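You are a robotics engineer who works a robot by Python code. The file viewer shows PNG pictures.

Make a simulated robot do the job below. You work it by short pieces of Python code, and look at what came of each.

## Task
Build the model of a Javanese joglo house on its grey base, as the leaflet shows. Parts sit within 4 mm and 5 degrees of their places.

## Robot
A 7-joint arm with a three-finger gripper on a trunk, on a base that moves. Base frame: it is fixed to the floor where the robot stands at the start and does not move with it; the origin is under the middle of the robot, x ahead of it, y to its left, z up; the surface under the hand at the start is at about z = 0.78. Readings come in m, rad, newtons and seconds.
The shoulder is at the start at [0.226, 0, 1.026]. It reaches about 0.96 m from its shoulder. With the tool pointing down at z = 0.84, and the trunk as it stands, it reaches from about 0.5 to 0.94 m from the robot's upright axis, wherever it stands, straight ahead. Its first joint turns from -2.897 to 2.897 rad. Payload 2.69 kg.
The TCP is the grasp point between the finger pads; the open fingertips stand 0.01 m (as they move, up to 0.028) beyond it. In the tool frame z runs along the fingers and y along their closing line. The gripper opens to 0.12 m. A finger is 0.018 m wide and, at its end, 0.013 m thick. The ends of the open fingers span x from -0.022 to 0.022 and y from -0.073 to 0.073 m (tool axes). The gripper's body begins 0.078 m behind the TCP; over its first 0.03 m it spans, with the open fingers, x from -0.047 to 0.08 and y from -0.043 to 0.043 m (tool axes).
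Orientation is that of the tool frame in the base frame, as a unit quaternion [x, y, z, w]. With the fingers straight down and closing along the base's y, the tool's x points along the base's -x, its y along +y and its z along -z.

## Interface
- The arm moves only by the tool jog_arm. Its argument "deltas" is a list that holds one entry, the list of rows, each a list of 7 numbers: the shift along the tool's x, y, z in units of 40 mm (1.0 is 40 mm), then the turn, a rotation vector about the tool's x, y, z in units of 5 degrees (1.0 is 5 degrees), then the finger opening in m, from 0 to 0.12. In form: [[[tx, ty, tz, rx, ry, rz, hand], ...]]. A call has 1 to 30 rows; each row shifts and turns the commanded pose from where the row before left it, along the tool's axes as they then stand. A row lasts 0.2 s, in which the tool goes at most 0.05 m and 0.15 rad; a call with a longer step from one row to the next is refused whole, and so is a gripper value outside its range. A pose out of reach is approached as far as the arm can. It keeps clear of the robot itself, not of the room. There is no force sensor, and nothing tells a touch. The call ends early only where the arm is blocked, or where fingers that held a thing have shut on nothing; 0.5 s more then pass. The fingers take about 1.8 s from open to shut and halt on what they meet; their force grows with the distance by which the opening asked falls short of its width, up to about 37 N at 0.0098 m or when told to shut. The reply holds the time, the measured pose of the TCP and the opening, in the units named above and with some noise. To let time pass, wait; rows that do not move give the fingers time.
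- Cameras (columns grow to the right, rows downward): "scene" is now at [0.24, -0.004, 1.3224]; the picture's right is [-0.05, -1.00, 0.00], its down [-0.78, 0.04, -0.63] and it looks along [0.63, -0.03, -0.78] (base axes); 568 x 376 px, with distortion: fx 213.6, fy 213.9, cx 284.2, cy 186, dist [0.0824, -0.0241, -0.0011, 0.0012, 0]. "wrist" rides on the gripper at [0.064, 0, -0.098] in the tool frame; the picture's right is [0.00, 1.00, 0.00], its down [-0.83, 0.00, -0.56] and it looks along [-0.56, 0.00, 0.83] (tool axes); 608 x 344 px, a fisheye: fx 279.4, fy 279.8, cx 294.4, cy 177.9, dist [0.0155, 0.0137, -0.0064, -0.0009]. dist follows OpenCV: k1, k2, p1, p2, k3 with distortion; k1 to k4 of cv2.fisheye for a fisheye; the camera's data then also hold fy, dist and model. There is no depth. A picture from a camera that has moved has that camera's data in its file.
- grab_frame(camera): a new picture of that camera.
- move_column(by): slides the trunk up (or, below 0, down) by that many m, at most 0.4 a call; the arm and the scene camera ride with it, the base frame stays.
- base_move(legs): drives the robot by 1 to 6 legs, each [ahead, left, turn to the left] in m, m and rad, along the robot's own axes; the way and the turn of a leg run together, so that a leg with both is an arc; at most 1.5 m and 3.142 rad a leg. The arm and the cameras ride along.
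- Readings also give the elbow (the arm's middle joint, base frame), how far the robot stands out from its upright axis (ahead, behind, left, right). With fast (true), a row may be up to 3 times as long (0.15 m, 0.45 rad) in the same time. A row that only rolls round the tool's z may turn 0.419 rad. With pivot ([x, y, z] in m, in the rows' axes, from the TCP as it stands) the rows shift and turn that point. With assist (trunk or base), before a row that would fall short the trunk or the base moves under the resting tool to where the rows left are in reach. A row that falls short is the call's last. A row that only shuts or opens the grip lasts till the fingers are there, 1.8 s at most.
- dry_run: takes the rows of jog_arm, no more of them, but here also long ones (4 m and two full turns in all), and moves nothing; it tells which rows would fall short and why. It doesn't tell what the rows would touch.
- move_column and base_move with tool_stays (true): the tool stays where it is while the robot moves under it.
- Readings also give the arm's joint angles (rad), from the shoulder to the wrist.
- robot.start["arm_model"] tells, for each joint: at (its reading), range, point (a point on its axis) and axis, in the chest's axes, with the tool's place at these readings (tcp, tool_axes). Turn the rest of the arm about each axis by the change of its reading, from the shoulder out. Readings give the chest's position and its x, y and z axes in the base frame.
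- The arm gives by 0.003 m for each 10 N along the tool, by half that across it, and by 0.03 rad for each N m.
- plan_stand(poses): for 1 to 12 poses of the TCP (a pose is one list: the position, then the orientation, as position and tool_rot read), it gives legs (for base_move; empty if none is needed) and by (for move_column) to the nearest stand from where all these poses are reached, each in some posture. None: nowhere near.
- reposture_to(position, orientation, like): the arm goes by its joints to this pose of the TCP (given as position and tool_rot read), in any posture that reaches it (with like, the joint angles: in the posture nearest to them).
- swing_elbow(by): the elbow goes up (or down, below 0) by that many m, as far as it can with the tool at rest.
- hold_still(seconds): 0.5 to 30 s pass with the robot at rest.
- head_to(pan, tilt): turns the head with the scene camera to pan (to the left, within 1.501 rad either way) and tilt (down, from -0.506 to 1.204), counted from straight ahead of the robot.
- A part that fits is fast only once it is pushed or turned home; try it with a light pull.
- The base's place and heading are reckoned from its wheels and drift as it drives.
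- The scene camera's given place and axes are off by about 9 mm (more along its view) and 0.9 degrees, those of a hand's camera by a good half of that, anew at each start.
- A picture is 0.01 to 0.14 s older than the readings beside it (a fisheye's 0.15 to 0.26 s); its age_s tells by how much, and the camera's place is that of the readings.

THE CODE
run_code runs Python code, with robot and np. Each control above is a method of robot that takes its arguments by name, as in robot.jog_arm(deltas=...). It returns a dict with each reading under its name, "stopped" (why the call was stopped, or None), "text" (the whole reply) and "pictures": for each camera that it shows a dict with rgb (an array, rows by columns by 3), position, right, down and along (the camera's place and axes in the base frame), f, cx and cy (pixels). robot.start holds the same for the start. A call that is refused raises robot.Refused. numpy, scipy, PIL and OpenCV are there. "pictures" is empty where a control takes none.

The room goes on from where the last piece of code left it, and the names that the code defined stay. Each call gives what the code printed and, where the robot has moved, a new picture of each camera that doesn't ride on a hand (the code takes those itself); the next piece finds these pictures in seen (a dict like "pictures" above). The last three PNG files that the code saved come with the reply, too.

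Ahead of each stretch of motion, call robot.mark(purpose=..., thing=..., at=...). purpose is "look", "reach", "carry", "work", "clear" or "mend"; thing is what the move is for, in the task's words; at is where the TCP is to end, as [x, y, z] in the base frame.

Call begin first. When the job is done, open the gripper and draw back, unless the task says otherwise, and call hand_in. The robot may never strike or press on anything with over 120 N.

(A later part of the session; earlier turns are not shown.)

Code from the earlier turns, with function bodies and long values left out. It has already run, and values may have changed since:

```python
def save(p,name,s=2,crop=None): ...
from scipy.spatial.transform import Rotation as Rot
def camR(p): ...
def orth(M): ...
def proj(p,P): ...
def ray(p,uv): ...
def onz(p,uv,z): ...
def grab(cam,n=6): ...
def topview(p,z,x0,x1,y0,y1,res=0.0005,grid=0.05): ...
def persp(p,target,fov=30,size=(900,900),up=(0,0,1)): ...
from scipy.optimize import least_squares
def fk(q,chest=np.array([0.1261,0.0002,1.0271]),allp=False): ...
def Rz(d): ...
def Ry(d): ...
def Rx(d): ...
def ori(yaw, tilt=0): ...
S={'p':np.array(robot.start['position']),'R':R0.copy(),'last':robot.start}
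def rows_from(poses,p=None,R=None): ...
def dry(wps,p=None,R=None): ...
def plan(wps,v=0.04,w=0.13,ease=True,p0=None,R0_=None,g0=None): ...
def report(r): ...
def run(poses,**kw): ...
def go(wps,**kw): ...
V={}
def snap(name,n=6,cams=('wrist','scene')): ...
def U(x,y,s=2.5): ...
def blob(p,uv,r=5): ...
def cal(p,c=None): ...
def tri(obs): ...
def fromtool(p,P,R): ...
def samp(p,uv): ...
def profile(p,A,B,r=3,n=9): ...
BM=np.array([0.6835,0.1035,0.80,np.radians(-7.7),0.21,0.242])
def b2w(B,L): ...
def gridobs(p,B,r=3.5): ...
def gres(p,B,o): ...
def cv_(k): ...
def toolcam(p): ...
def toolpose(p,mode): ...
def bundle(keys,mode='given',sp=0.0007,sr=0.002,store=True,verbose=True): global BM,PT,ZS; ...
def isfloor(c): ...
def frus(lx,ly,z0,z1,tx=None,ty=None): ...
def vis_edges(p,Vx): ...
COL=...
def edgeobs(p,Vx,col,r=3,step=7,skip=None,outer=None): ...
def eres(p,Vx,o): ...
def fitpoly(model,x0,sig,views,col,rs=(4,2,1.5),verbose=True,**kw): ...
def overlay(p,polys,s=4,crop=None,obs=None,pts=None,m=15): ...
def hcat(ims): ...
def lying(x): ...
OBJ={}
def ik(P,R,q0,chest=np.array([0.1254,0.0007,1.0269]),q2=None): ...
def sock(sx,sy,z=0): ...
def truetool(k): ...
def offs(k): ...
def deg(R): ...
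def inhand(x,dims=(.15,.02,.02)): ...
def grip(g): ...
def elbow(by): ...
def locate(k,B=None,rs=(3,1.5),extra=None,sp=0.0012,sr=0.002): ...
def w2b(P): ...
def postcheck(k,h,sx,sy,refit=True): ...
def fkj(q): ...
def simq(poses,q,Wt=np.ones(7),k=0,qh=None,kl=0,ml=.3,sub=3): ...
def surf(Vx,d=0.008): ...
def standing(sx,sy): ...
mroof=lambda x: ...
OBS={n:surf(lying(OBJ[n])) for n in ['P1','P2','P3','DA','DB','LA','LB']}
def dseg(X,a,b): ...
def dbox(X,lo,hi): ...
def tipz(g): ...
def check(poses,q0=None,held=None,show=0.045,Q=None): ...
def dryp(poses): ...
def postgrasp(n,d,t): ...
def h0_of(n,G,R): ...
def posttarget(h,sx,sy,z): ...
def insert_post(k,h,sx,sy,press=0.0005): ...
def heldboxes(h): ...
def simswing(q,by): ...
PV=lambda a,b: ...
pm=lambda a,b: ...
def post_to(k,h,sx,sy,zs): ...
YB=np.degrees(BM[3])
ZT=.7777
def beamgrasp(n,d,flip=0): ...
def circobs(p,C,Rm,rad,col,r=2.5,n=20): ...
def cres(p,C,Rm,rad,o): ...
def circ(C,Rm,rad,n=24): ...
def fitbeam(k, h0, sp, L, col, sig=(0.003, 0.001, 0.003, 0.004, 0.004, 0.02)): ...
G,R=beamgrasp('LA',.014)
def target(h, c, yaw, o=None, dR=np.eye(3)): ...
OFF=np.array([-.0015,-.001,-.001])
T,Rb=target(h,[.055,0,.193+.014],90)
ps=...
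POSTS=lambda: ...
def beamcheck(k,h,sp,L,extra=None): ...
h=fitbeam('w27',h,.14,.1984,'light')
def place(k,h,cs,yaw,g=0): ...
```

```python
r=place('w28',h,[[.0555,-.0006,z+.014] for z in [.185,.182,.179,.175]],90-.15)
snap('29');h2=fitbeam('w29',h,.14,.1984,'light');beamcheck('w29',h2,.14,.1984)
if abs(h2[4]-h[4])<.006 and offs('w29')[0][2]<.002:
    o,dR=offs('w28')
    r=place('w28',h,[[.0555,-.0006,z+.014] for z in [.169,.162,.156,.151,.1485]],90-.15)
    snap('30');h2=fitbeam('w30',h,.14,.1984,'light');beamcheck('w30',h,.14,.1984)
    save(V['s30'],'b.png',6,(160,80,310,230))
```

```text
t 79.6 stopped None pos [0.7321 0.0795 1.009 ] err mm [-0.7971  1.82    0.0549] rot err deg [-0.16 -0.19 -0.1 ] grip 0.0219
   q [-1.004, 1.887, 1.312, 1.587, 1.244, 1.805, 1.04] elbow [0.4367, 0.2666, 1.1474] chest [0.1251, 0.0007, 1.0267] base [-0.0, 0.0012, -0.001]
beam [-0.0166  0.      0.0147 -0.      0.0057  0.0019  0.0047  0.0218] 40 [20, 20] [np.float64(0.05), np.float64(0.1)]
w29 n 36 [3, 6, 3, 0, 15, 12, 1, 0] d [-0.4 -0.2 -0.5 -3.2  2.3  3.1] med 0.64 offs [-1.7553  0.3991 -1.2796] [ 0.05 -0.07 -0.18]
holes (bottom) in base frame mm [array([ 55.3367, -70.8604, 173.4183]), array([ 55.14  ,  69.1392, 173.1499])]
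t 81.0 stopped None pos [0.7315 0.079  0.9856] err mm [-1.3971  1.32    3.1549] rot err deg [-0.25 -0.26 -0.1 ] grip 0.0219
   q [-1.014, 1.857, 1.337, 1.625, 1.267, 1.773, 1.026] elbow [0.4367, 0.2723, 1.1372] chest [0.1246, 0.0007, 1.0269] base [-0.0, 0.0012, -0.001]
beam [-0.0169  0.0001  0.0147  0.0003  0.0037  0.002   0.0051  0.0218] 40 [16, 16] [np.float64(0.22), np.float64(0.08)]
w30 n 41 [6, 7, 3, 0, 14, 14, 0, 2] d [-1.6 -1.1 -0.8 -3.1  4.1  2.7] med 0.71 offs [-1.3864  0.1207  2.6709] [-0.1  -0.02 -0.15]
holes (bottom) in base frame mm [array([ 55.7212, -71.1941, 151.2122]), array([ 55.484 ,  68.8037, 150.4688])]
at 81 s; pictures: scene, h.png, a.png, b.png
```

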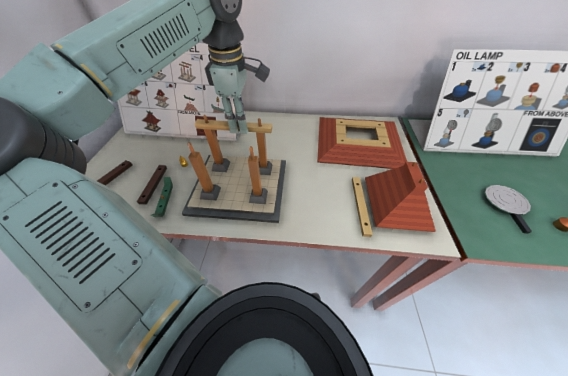

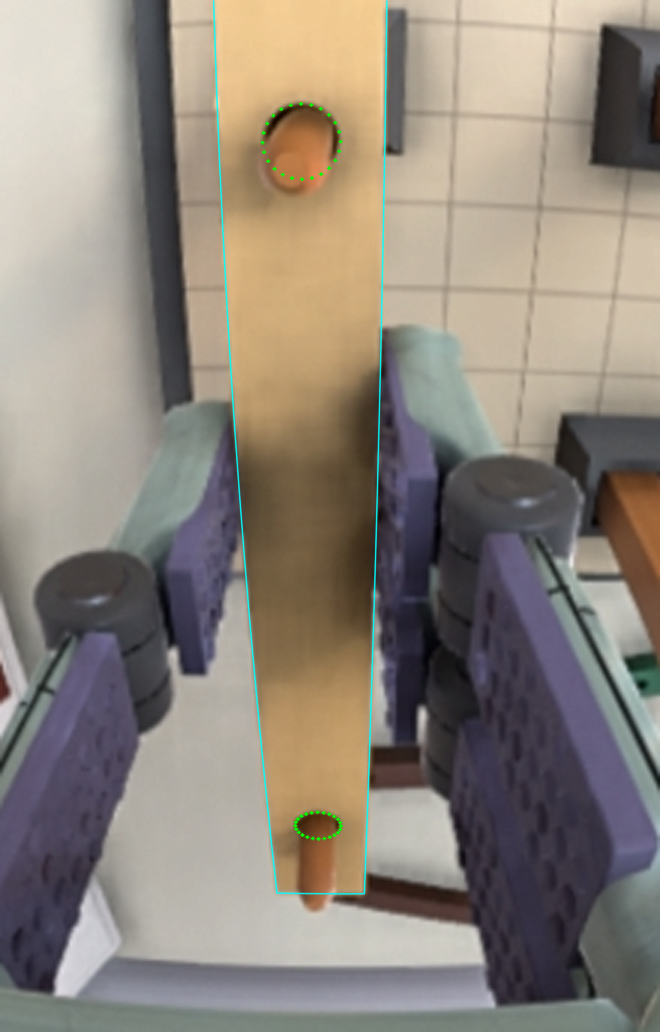

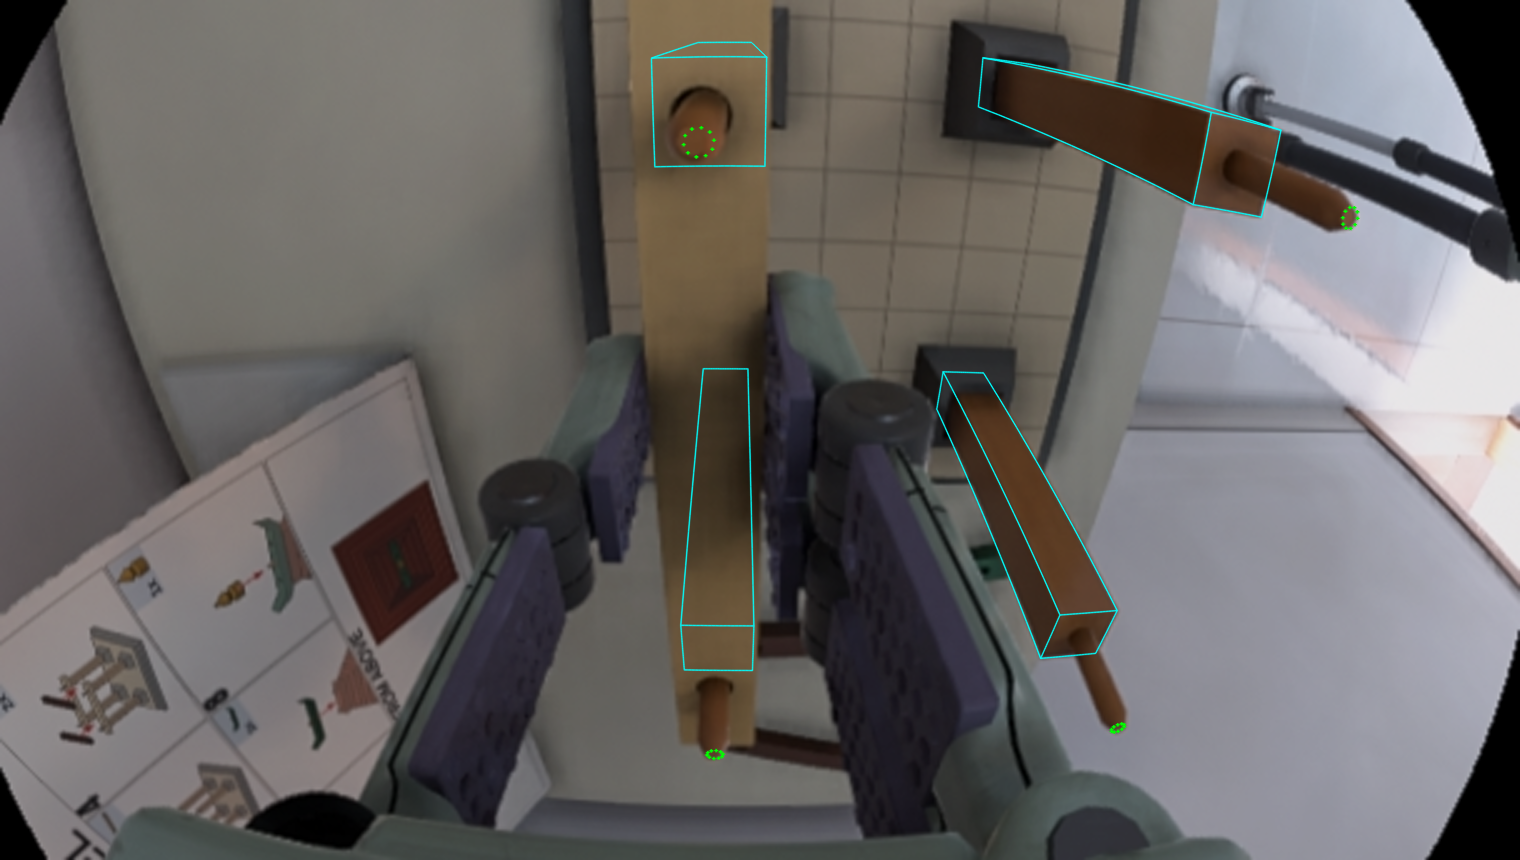

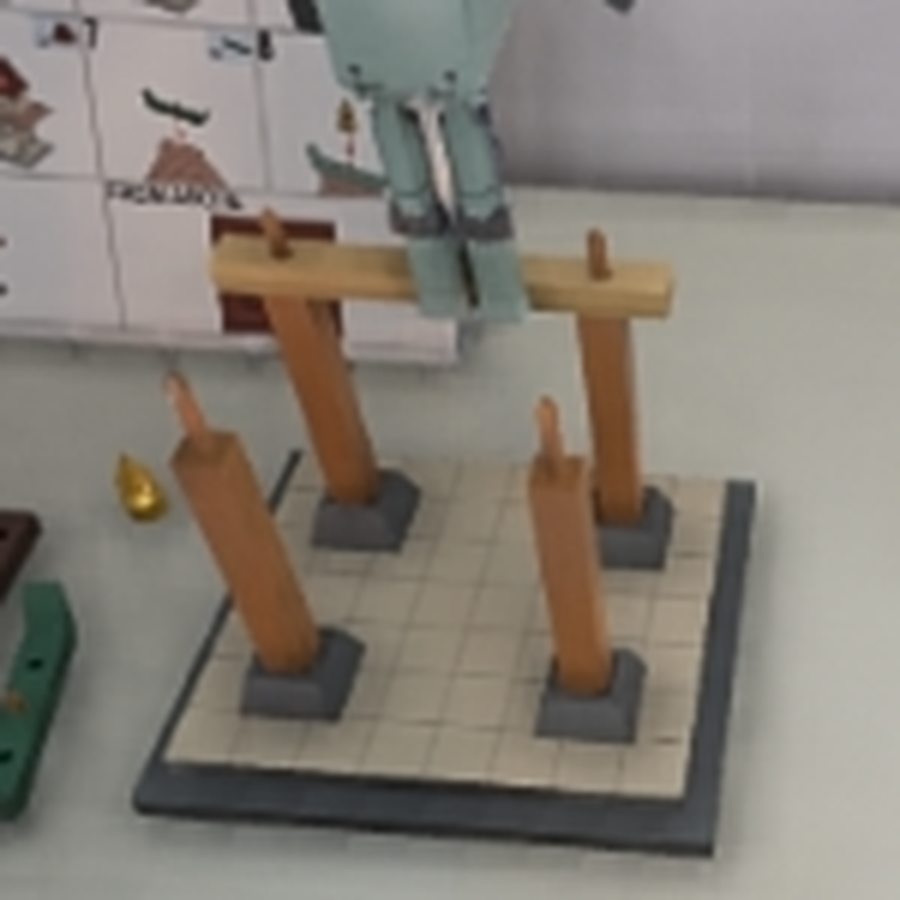

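```python
LBV=lambda a:b2w(BM,frus(.022,.1984,.1505,.1645)+[a*.055,-.0005,0])
OBS['beamF']=surf(LBV(1))
OFF=np.array([-.001,0,-.0005]);G,R=beamgrasp('LB',.014);G=G-R[:,1]*.0023
P=S['p']+[0,0,.002]
ps=plan([(P+[0,0,.055],S['R'],.038),((.66,-.12,1.03),ori(130),.034),(G+[0,.005,.11],R,.03),(G+[0,0,.028],R,.03,.03)],p0=P,g0=.038);q=check(ps);dryp(ps+[(G,R,.03)])
check(plan([(G,R,.03)],p0=ps[-1][0],R0_=R,g0=.03),q)
```

```text
18 rows; qend [-0.37  1.97  1.73  1.96  1.25  1.28 -1.39] margin [1.87 0.06 0.83 0.61 1.62 0.16 1.61] elbow [0.549 0.09  1.163]
    {'LB-fing': (0.018, 17), 'UR-fing': (0.013, 17), 'table-fing': (0.032, 17), 'FR-fing': (0.02, 4), 'beamF-fing': (0.015, 0)}
every row is in reach
1 rows; qend [-0.36  1.94  1.78  1.96  1.3   1.25 -1.41] margin [2.5  0.23 0.78 0.6  1.57 0.76 1.59] elbow [0.555 0.087 1.149]
    {'LB-fing': (0.002, 0), 'UR-wrist': (0.044, 0), 'UR-body': (0.037, 0), 'UR-fing': (0.001, 0), 'table-fing': (0.004, 0)}
at 81 s; pictures: scene
```

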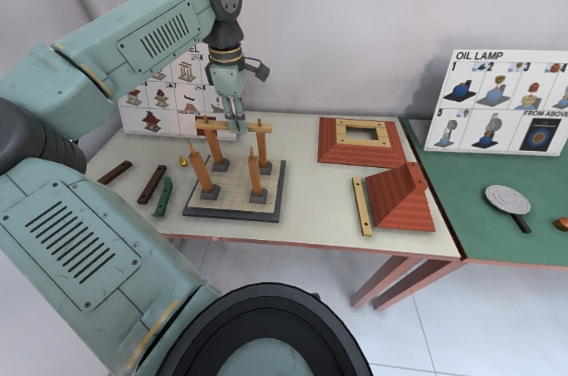

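```python
robot.mark(purpose='clear',thing='light beam on the far posts',at=list(P))
r=run([(P,S['R'],0),(P,S['R'],.038)])
robot.mark(purpose='reach',thing='second light beam',at=list(G))
r=run(ps);snap('31')
h=fitbeam('w31',[-.014,.0023,.044,0,0,0],.14,.1984,'light',sig=(.003,.003,.003,.004,.004,.02))
locate('w31',extra=[(lying(OBJ['LB']),'light'),(mroof(OBJ['UR']),'red')])
save(overlay(cv_('w31'),[lying(OBJ['LB']),mroof(OBJ['UR'])],2.5,crop=(0,0,608,344)),'a.png',1)
Pt,Rt=truetool('w31');print((mroof(OBJ['UR'])[:4]-Pt)@Rt)
```

```text
t 81.8 stopped None pos [0.7305 0.0784 0.9836] err mm [-2.3971  0.72   -0.8451] rot err deg [ 0.16 -0.21 -0.1 ] grip 0.0382
   q [-1.014, 1.859, 1.34, 1.632, 1.272, 1.772, 1.023] elbow [0.4367, 0.2723, 1.1372] chest [0.1251, 0.0007, 1.0266] base [-0.0, 0.0012, -0.001]
t 85.9 stopped None pos [ 0.6072 -0.2526  0.8357] err mm [ 0.5204  2.5144 -0.5   ] rot err deg [ 0.01  0.11 -0.23] grip 0.0323
   q [-0.398, 1.81, 1.611, 1.96, 1.363, 1.447, -1.428] elbow [0.5613, 0.1037, 1.1056] chest [0.1251, 0.0007, 1.0268] base [-0.0, 0.0012, -0.001]
beam [-0.0139  0.0031  0.045   0.0002  0.0047 -0.0032  0.0047  0.0218] 37 [20, 20] [np.float64(0.13), np.float64(0.15)]
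w31 n 2 [0, 0, 0, 0, 37, 21] d [ 0.8  0.3  1.1 -3.5  1.  -0.7] med 0.83 offs [-1.2108  0.8514  0.2983] [ 0.04  0.21 -0.21]
[[-0.0894  0.1782  0.0514]
 [ 0.0882  0.1809  0.0507]
 [ 0.0905  0.0321  0.0507]
 [-0.0871  0.0294  0.0514]]
at 86 s; pictures: scene, h.png, a.png
```

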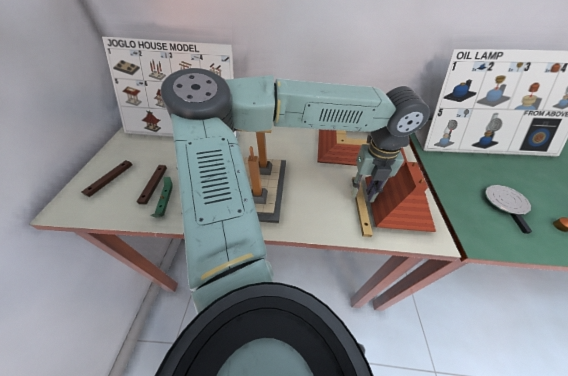

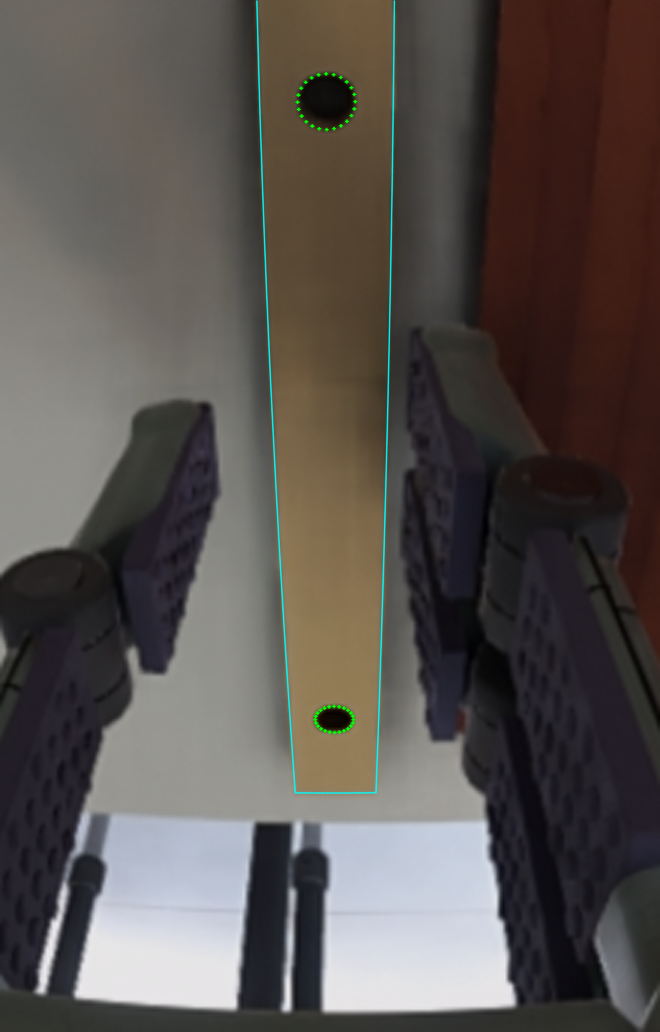

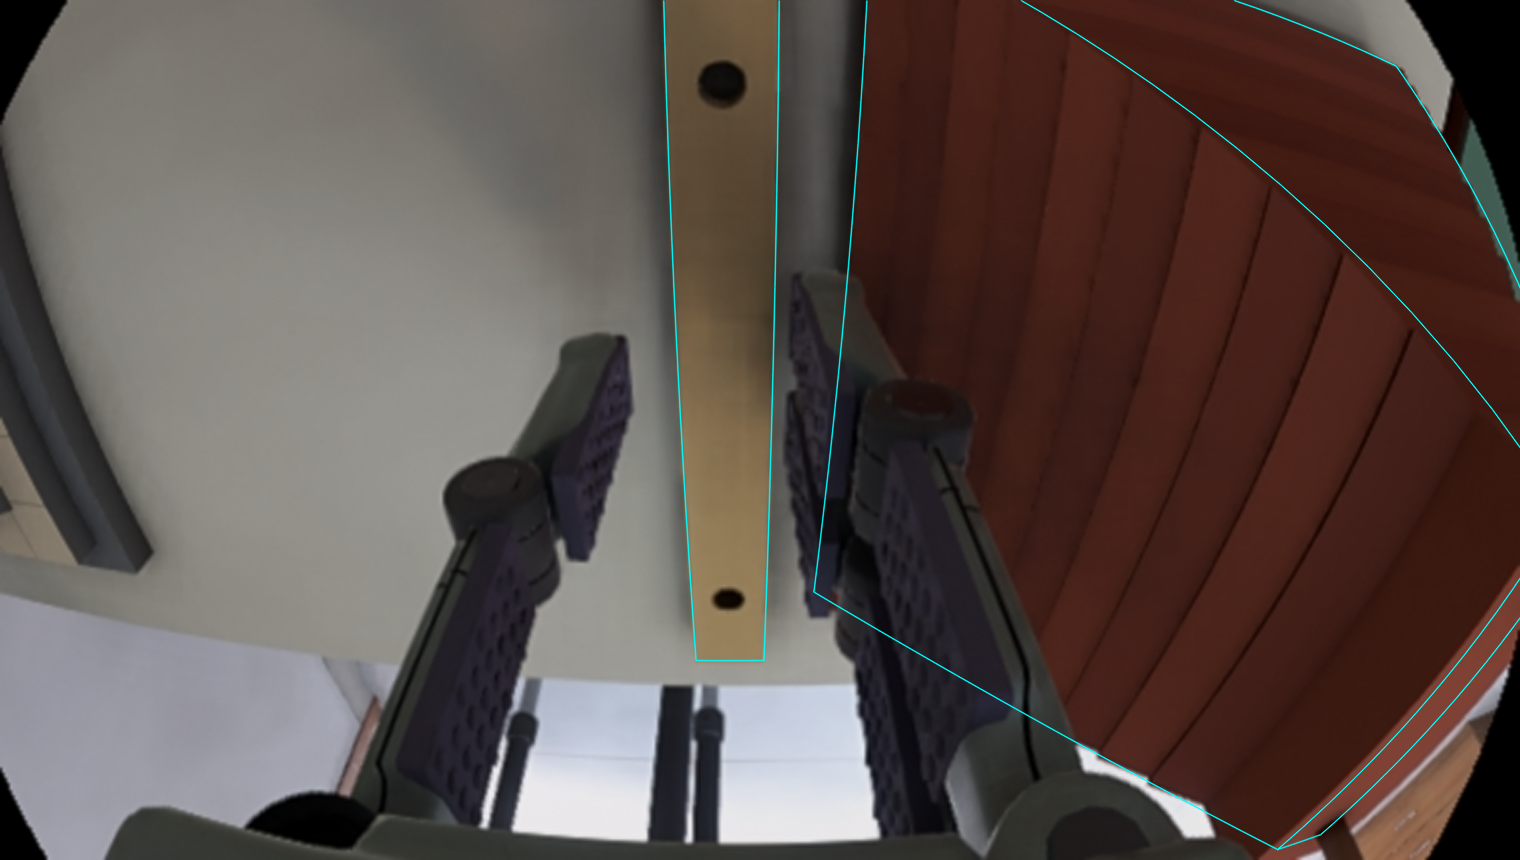

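```python
del OBS['LB']
r=run([(G+[0,0,z],R,.03) for z in [.018,.008,0,0]]+[(G,R,0)])
snap('32',cams=('wrist',))
h=fitbeam('w32',[-.014,0,.016,0,0,0],.14,.1984,'light')
if .02<r['gripper_width']<.023:
    OFF=np.array([-.0018,.0005,-.0007])
    T,Rb=target(h,[-.055,0,.191+.014],90)
    ps=plan([(G+[0,.004,.06],R,0),((.585,-.16,1.02),ori(130),0),(T+[-.005,-.07,.027],ori(YB+98),0),(T+[0,0,.012],Rb,0),(T,Rb,0,.015)])
    q=check(ps[:-2],held=[((-.116,-.011,.015),(.085,.011,.03))]);dryp(ps)
    robot.mark(purpose='carry',thing='light beam onto the near posts',at=list(T-[0,0,.041]))
```

```text
t 87.8 stopped None pos [ 0.6039 -0.2512  0.8082] err mm [-2.7796  3.9144  0.    ] rot err deg [ 0.01  0.11 -0.23] grip 0.0221
   q [-0.394, 1.777, 1.663, 1.974, 1.414, 1.407, -1.44] elbow [0.5655, 0.1028, 1.0967] chest [0.1251, 0.0007, 1.0268] base [-0.0, 0.0012, -0.001]
beam [-0.0128 -0.      0.0156 -0.0003  0.0058  0.0029  0.0048  0.0218] 43 [20, 20] [np.float64(0.1), np.float64(0.18)]
15 rows; qend [-1.18  1.81  1.05  1.89  1.15  1.97  0.8 ] margin [1.68 0.25 0.94 0.58 1.48 0.03 1.56] elbow [0.386 0.308 1.13 ]
    {'UR-fing': (0.014, 0), 'UR-held': (0.022, 0), 'table-fing': (0.023, 0), 'table-held': (0.021, 0), 'NR-fing': (0.031, 14), 'NR-held': (0.024, 14), 'NL-held': (0.025, 14)}
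every row is in reach
at 88 s; pictures: scene, h.png
```

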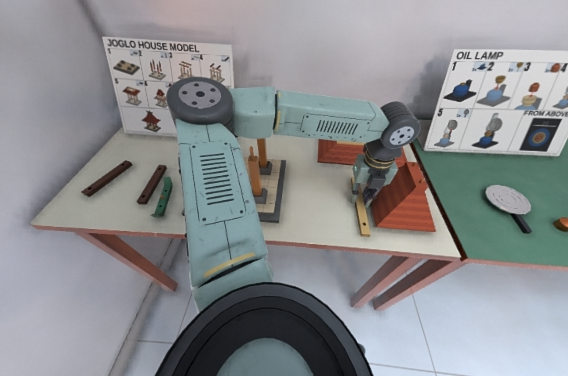

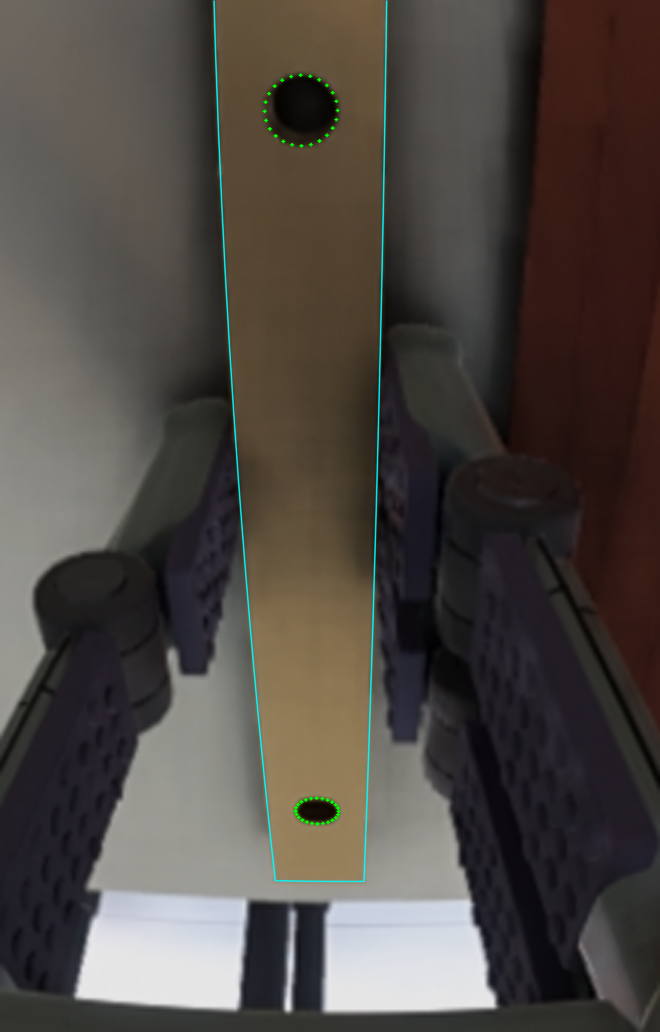

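```python
r=run(ps);snap('33')
h=fitbeam('w33',h,.14,.1984,'light')
beamcheck('w33',h,.14,.1984,[])
beamcheck('w33',h,.14,.1984)
save(V['w33'],'b.png',10,(250,5,315,70))
for k in ['w27','w28','w29','w30']: locate(k)
for a,b in [(-1,-1),(-1,1)]:
    x=fitpoly(pm(a,b),[0,0,0,0,0],[.001,.001,.001,.005,.005],[cv_(k) for k in ['w27','w28','w29','w30','w25','s30']],'post',rs=(2,1.5));print('tip',x[:2]+.185*np.array([x[4],-x[3]]))
```

```text
t 91.6 stopped None pos [0.6224 0.0976 1.0262] err mm [-1.9517  0.5205 -0.7557] rot err deg [ 0.16  0.03 -0.22] grip 0.0221
   q [-1.283, 1.911, 1.161, 1.916, 1.107, 1.819, 0.944] elbow [0.353, 0.314, 1.1597] chest [0.1252, 0.0007, 1.0271] base [-0.0, 0.0012, -0.001]
beam [-0.0126  0.      0.0152  0.0001  0.0096  0.0037  0.0048  0.0217] 43 [20, 20] [np.float64(0.11), np.float64(0.14)]
w33 n 38 [0, 0, 1, 5] d [ 0.2 -0.4 -1.8  1.6  1.2  0.8] med 0.3 offs [-1.8162 -1.0795  0.0223] [-0.01  0.15 -0.11]
holes (bottom) in base frame mm [array([-55.0686, -71.8742, 192.428 ]), array([-54.6959,  68.124 , 191.8223])]
w33 n 38 [0, 0, 1, 4, 0, 0, 9, 10] d [-0.4 -1.7 -2.4 -3.   2.6  2.1] med 0.41 offs [-1.4918 -2.1627  0.0569] [ 0.27  0.22 -0.12]
holes (bottom) in base frame mm [array([-54.6726, -72.7717, 192.2028]), array([-54.2566,  67.2277, 192.232 ])]
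w27 n 40 [5, 5, 0, 0] d [ 0.3  0.4  1.2 -0.8  0.3  0. ] med 0.34 offs [-2.8435  2.2138 -0.7083] [0.22 0.04 0.06]
w28 n 37 [5, 5, 0, 0] d [-0.4  1.2 -0.4 -0.5  0.  -1.6] med 0.32 offs [-2.298   1.5282  0.1656] [ 0.02 -0.12 -0.35]
w29 n 37 [4, 5, 3, 0] d [ 0.9  0.8 -0.1 -0.3 -0.7  0.7] med 0.31 offs [-2.5619  1.2501 -1.2598] [-0.15 -0.27 -0.16]
w30 n 41 [6, 7, 4, 0] d [-0.1 -0.1 -0.6 -0.   0.2  0. ] med 0.34 offs [-2.2668  0.8639  2.8802] [-0.31 -0.27 -0.15]
fit [ 0.0003  0.0004  0.0004 -0.0012 -0.0023] sd [0.0001 0.0001 0.0002 0.0007 0.0017] [(24, 0.22), (24, 0.25), (28, 0.23), (27, 0.13), (31, 0.14), (11, 0.16)]
tip [-0.0001  0.0007]
fit [-0.0003 -0.0004  0.0002  0.0001 -0.0014] sd [0.0002 0.0003 0.0002 0.0028 0.002 ] [(23, 0.07), (25, 0.13), (29, 0.1), (29, 0.09), (3, 0.06), (12, 0.09)]
tip [-0.0006 -0.0004]
at 92 s; pictures: scene, h.png, a.png, b.png
```

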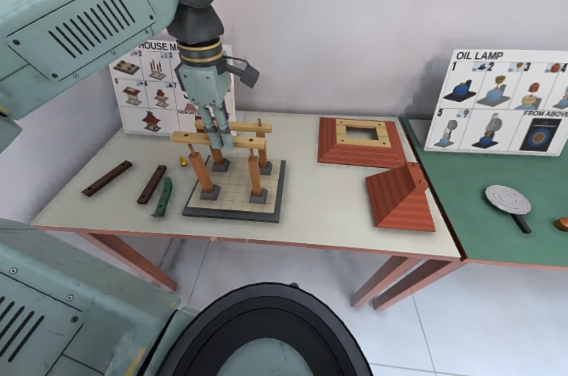

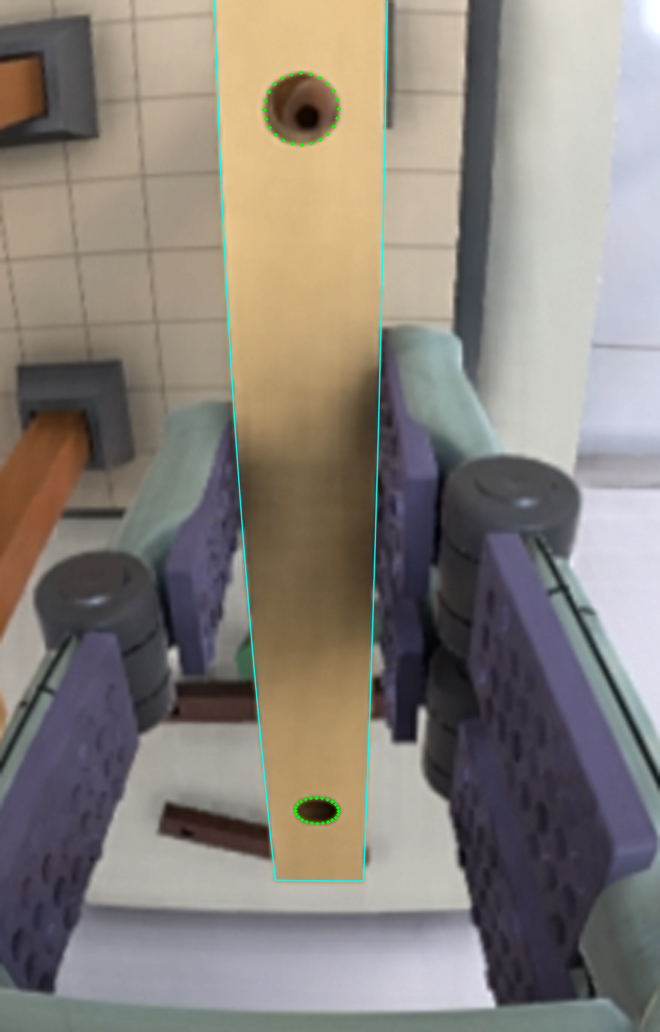

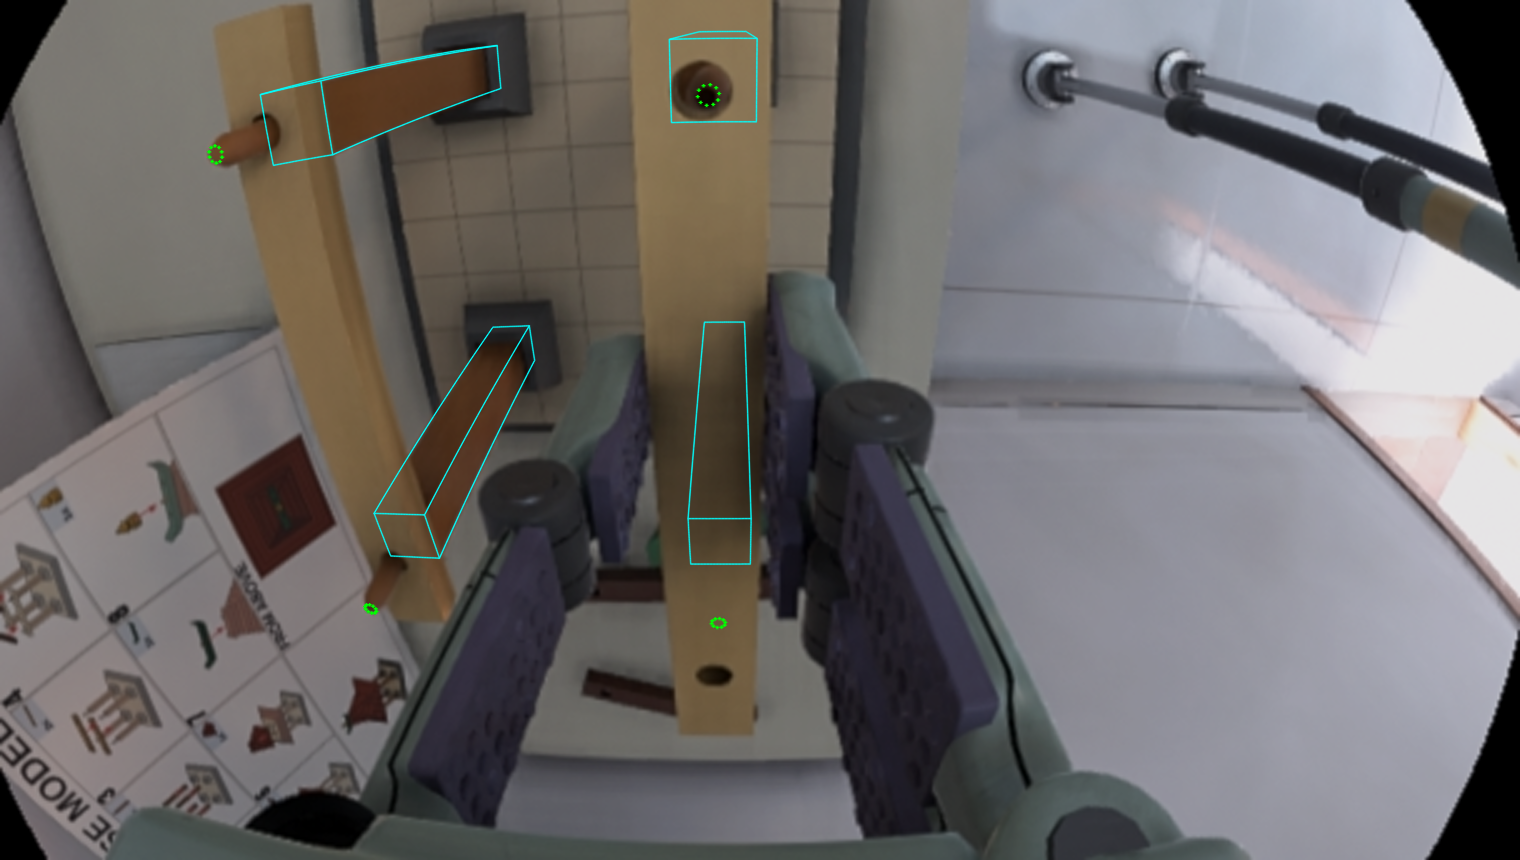

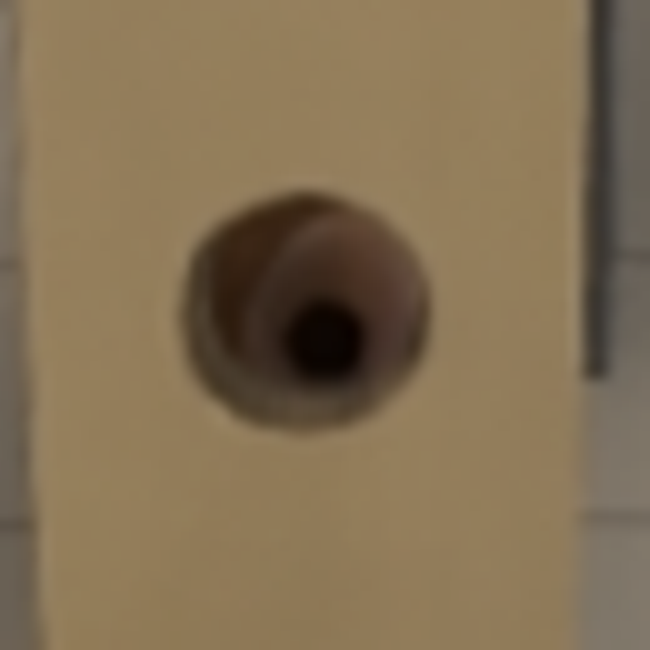

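```python
def holes(k,h,sp):
    P,R=truetool(k);Rh=R@Rot.from_rotvec(h[3:6]).as_matrix();c=P+R@h[:3];return np.array([w2b(c+Rh@[s*sp/2,0,.014]) for s in(1,-1)])
r=place('w33',h,[[-.0549,-.0001,z+.014] for z in [.189,.1865]],90-.1)
snap('34');beamcheck('w34',h,.14,.1984)
E=holes('w34',h,.14)[:,:2]-[[-.0548,-.0697],[-.055,.0697]];print(E*1000)
if np.linalg.norm(E,axis=1).max()<.0016:
    d=Rz(YB)@np.r_[-E.mean(0)*.7,0];P=S['p']+d;z0=holes('w34',h,.14)[:,2].mean()
    r=run([(P+[0,0,z-z0],S['R'],0) for z in [.184,.181,.178,.174,.168,.161,.155,.151,.149]])
    snap('35');h2=fitbeam('w35',h,.14,.1984,'light');beamcheck('w35',h,.14,.1984)
    save(V['s35'],'b.png',6,(160,80,310,230))
```

```text
t 92.5 stopped None pos [0.6233 0.0996 1.0217] err mm [-0.8847 -0.2059  0.4585] rot err deg [ 0.04  0.27 -0.13] grip 0.0221
   q [-1.29, 1.901, 1.168, 1.925, 1.117, 1.813, 0.948] elbow [0.3524, 0.3141, 1.1585] chest [0.1251, 0.0007, 1.0272] base [-0.0, 0.0012, -0.001]
w34 n 35 [0, 0, 6, 6, 2, 0, 10, 11] d [-0.6 -2.5 -0.7 -4.8  3.2  2.1] med 0.52 offs [-1.8688 -1.0766 -0.793 ] [ 0.33  0.32 -0.09]
holes (bottom) in base frame mm [array([-55.5694, -69.0477, 185.5964]), array([-55.3992,  70.9521, 185.7282])]
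[[-0.7694  0.6523]
 [-0.3992  1.2521]]
t 94.4 stopped None pos [0.6238 0.1024 0.9877] err mm [-0.6993  3.3101  3.1208] rot err deg [-0.14 -0.05 -0.13] grip 0.0221
   q [-1.302, 1.852, 1.216, 1.983, 1.173, 1.763, 0.935] elbow [0.3468, 0.3186, 1.1404] chest [0.1249, 0.0007, 1.0273] base [-0.0, 0.0012, -0.001]
beam [-0.0124 -0.      0.0149  0.0002  0.0092  0.0022  0.0049  0.0217] 43 [18, 16] [np.float64(0.33), np.float64(0.17)]
w35 n 39 [4, 0, 0, 2, 1, 0, 10, 11] d [-1.6 -2.5 -1.  -7.7  7.8  4.4] med 0.52 offs [-1.3447  0.9019  1.6632] [ 0.37  0.27 -0.08]
holes (bottom) in base frame mm [array([-54.8709, -67.6604, 151.3458]), array([-54.7329,  72.3393, 151.586 ])]
at 94 s; pictures: scene, h.png, a.png, b.png
```

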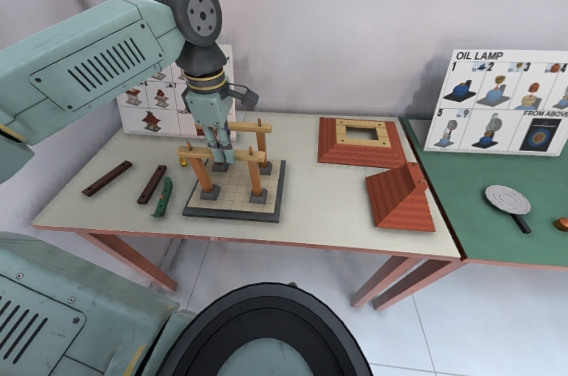

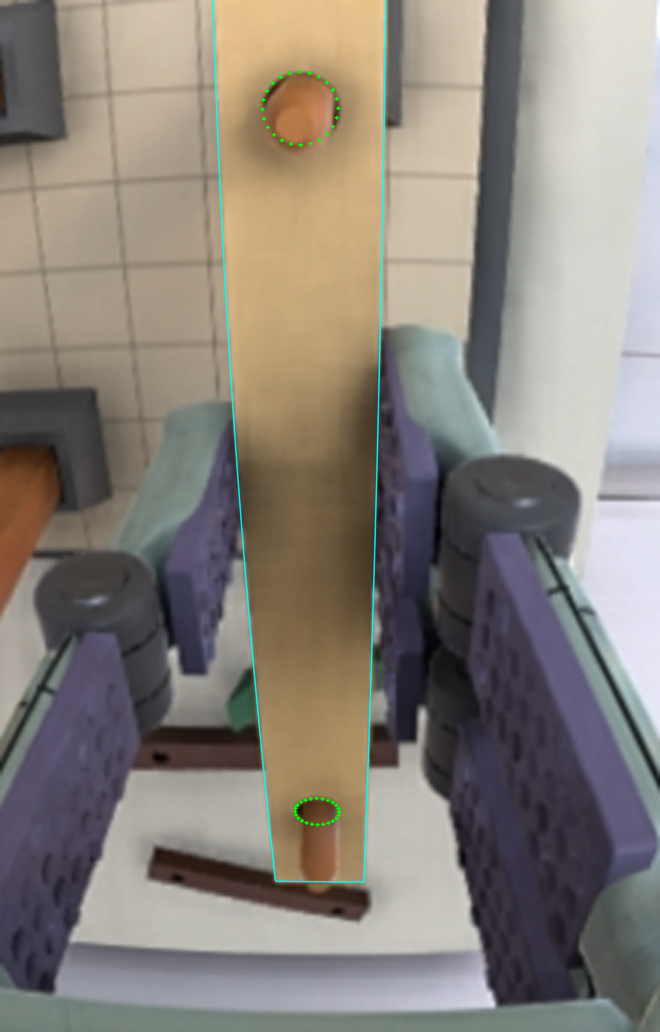

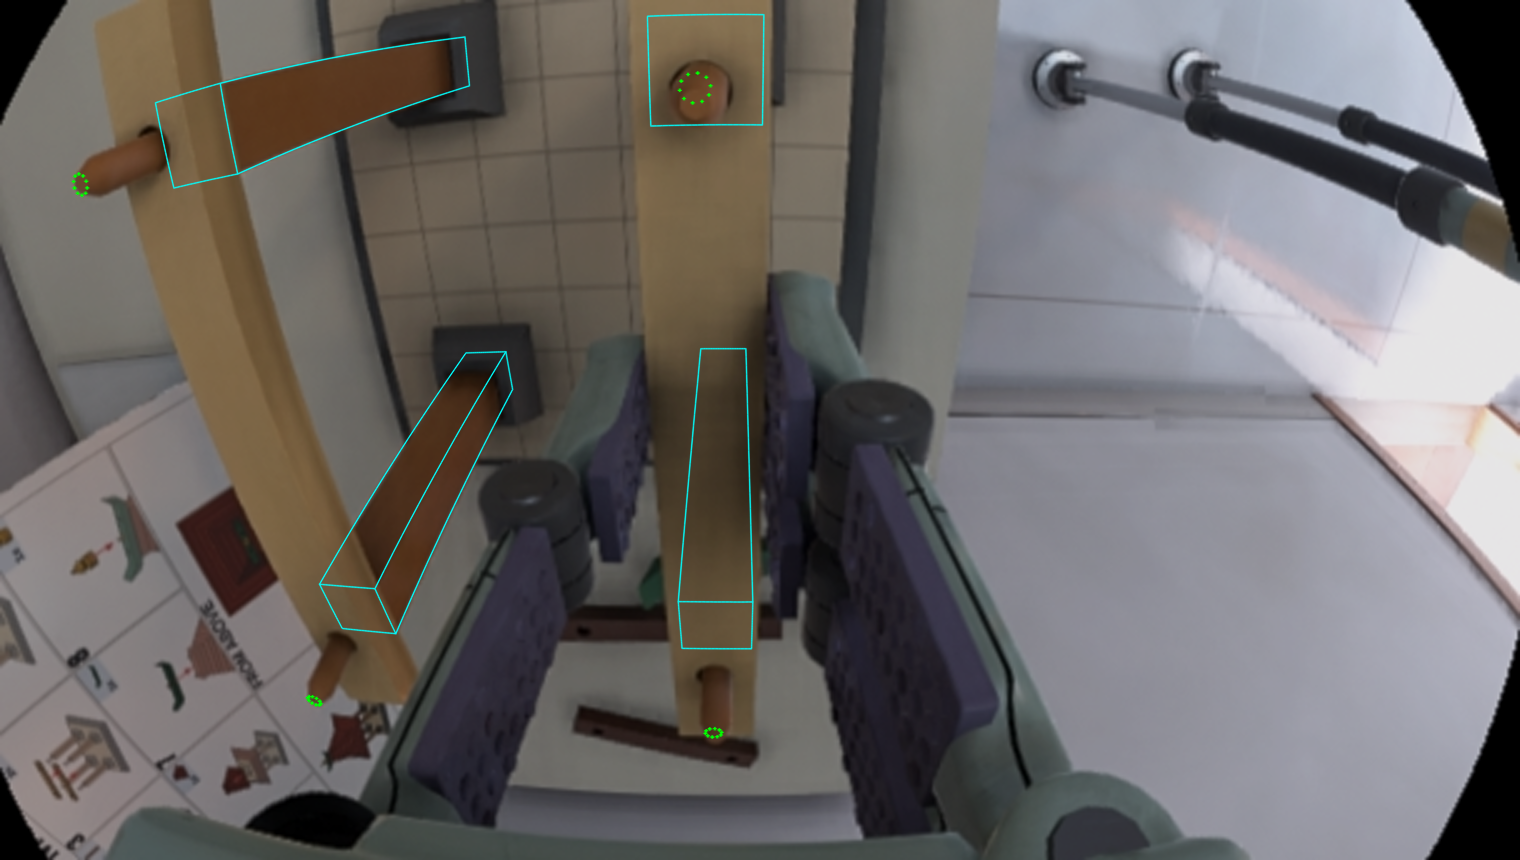

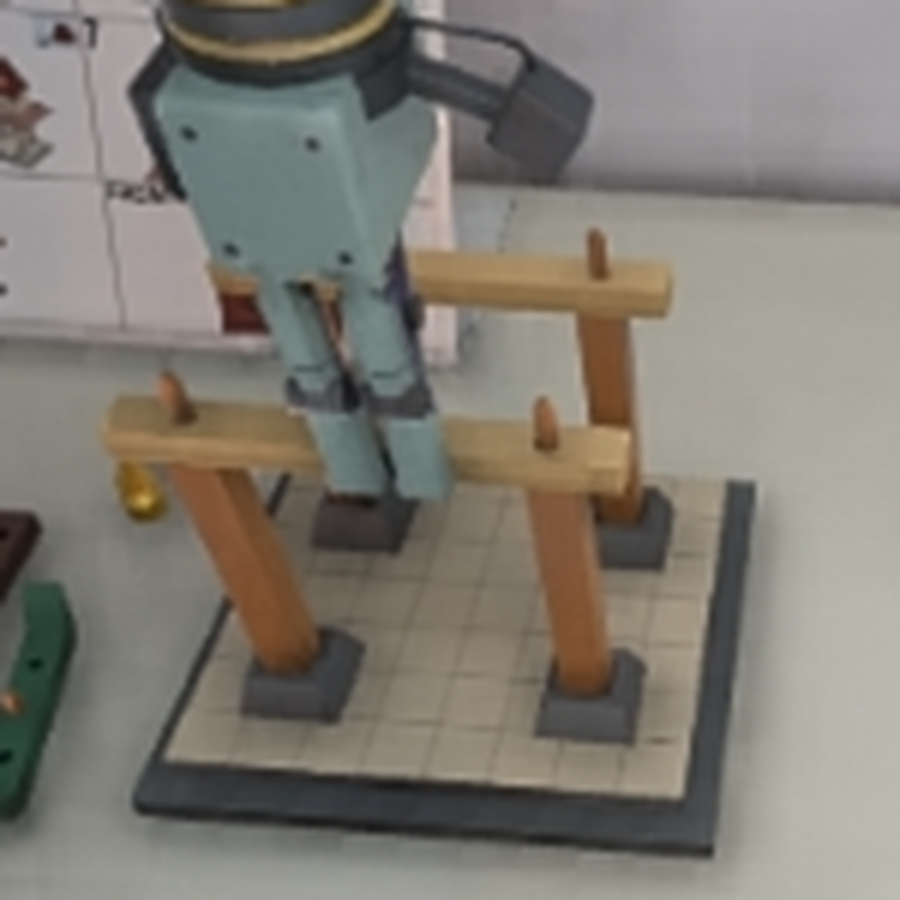

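```python
OBS['beamN']=surf(LBV(-1))
sgb=[.003,.003,.0003,.02,.002,.0003,.0003]
OBJ['DA']=fitpoly(lying,[*OBJ['DA'][:2],ZT,OBJ['DA'][3],.148,.022,.014],sgb,[cv_(k) for k in ['w3','w2']],'dark')
OBJ['DB']=fitpoly(lying,[*OBJ['DB'][:2],ZT,OBJ['DB'][3],.148,.022,.014],sgb,[cv_(k) for k in ['w3','w2']],'dark')
OFF=np.array([-.0015,0,-.0015]);G,R=beamgrasp('DA',0)
P=S['p']+[0,-.0015,.002]
ps=plan([(P+[0,0,.05],S['R'],.038),((.66,.24,1.04),ori(125),.038),(G+[0,0,.07],R,.038)],p0=P,g0=.038);q=check(ps);dryp(ps+[(G,R,.038)])
check(plan([(G,R,.038)],p0=ps[-1][0],R0_=R,g0=.038),q)
robot.mark(purpose='clear',thing='light beam on the near posts',at=list(P))
r=run([(P,S['R'],0),(P,S['R'],0),(P,S['R'],.038)])
```

```text
fit [ 0.6976  0.3679  0.7779 -0.0981  0.1476  0.0209  0.0139] sd [0.0002 0.0001 0.0001 0.0012 0.0003 0.0001 0.0002] [(41, 0.15), (31, 0.04)]
fit [ 0.7275  0.5074  0.7778 -0.4833  0.1476  0.0218  0.0139] sd [0.0002 0.0002 0.0003 0.0012 0.0004 0.0001 0.0003] [(38, 0.05), (6, 0.09)]
15 rows; qend [-1.34  1.78  1.6   1.35  1.36  1.58  0.09] margin [1.48 0.2  0.96 0.62 1.51 0.18 2.07] elbow [0.339 0.336 1.102]
    {'green-fing': (0.044, 14), 'NR-fing': (0.035, 0), 'NL-fing': (0.022, 5), 'beamN-fing': (0.017, 0)}
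every row is in reach
2 rows; qend [-1.35  1.7   1.68  1.38  1.43  1.49  0.07] margin [1.51 0.42 0.89 1.18 1.43 0.47 2.92] elbow [0.339 0.342 1.068]
    {'DA-fing': (0.008, 1), 'green-fing': (0.006, 1), 'table-fing': (0.005, 1)}
t 95.5 stopped None pos [0.6233 0.0998 0.9869] err mm [-1.1993  2.2101  0.3208] rot err deg [-0.14 -0.05 -0.13] grip 0.0384
   q [-1.3, 1.854, 1.216, 1.983, 1.171, 1.763, 0.932] elbow [0.3513, 0.3223, 1.1419] chest [0.1251, 0.0007, 1.0272] base [-0.0, 0.0012, -0.001]
at 96 s; pictures: scene
```

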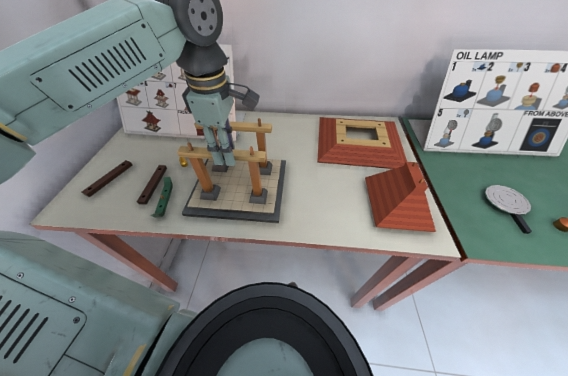

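```python
robot.mark(purpose='reach',thing='first dark beam',at=list(G))
r=run(ps);snap('36')
locate('w36',extra=[(lying(OBJ['DA']),'dark'),(lying(OBJ['DB']),'dark')])
h=fitbeam('w36',[0,0,.086,0,0,0],.11,.148,'dark',sig=(.003,.003,.003,.004,.004,.02))
save(overlay(cv_('w36'),[lying(OBJ['DA']),lying(OBJ['DB']),PV(1,1),PV(-1,1)],2.5,crop=(0,0,608,344)),'a.png',1)
locate('s36',sp=.001,sr=.001,rs=(1.5,1))
save(overlay(cv_('s36'),[v for v,_ in POSTS()]+[LBV(1),LBV(-1)],8),'b.png',1)
```

```text
t 99.1 stopped None pos [0.7005 0.3696 0.8784] err mm [ 1.3724  1.7283 -0.8   ] rot err deg [-0.22  0.24  0.01] grip 0.0384
   q [-1.337, 1.775, 1.599, 1.333, 1.361, 1.597, 0.103] elbow [0.3416, 0.3359, 1.098] chest [0.1251, 0.0006, 1.0272] base [-0.0, 0.0012, -0.001]
w36 n 40 [0, 2, 0, 3, 27, 25] d [-0.5  0.3  0.4 -1.   1.8 -2.1] med 0.46 offs [ 0.9694  1.6881 -1.764 ] [-0.19  0.3   0.  ]
beam [-0.0013  0.0014  0.0844  0.0001 -0.0044  0.0022  0.004   0.0217] 27 [20, 19] [np.float64(0.25), np.float64(0.32)]
s36 n 34 [2, 2, 1, 1] d [ 0.1  0.  -0.2  0.1 -0.1 -0. ] med 0.54 offs [-380.8549 -380.4041  332.6965] [ -5.52 -72.86   2.71]
at 99 s; pictures: scene, h.png, a.png, b.png
```

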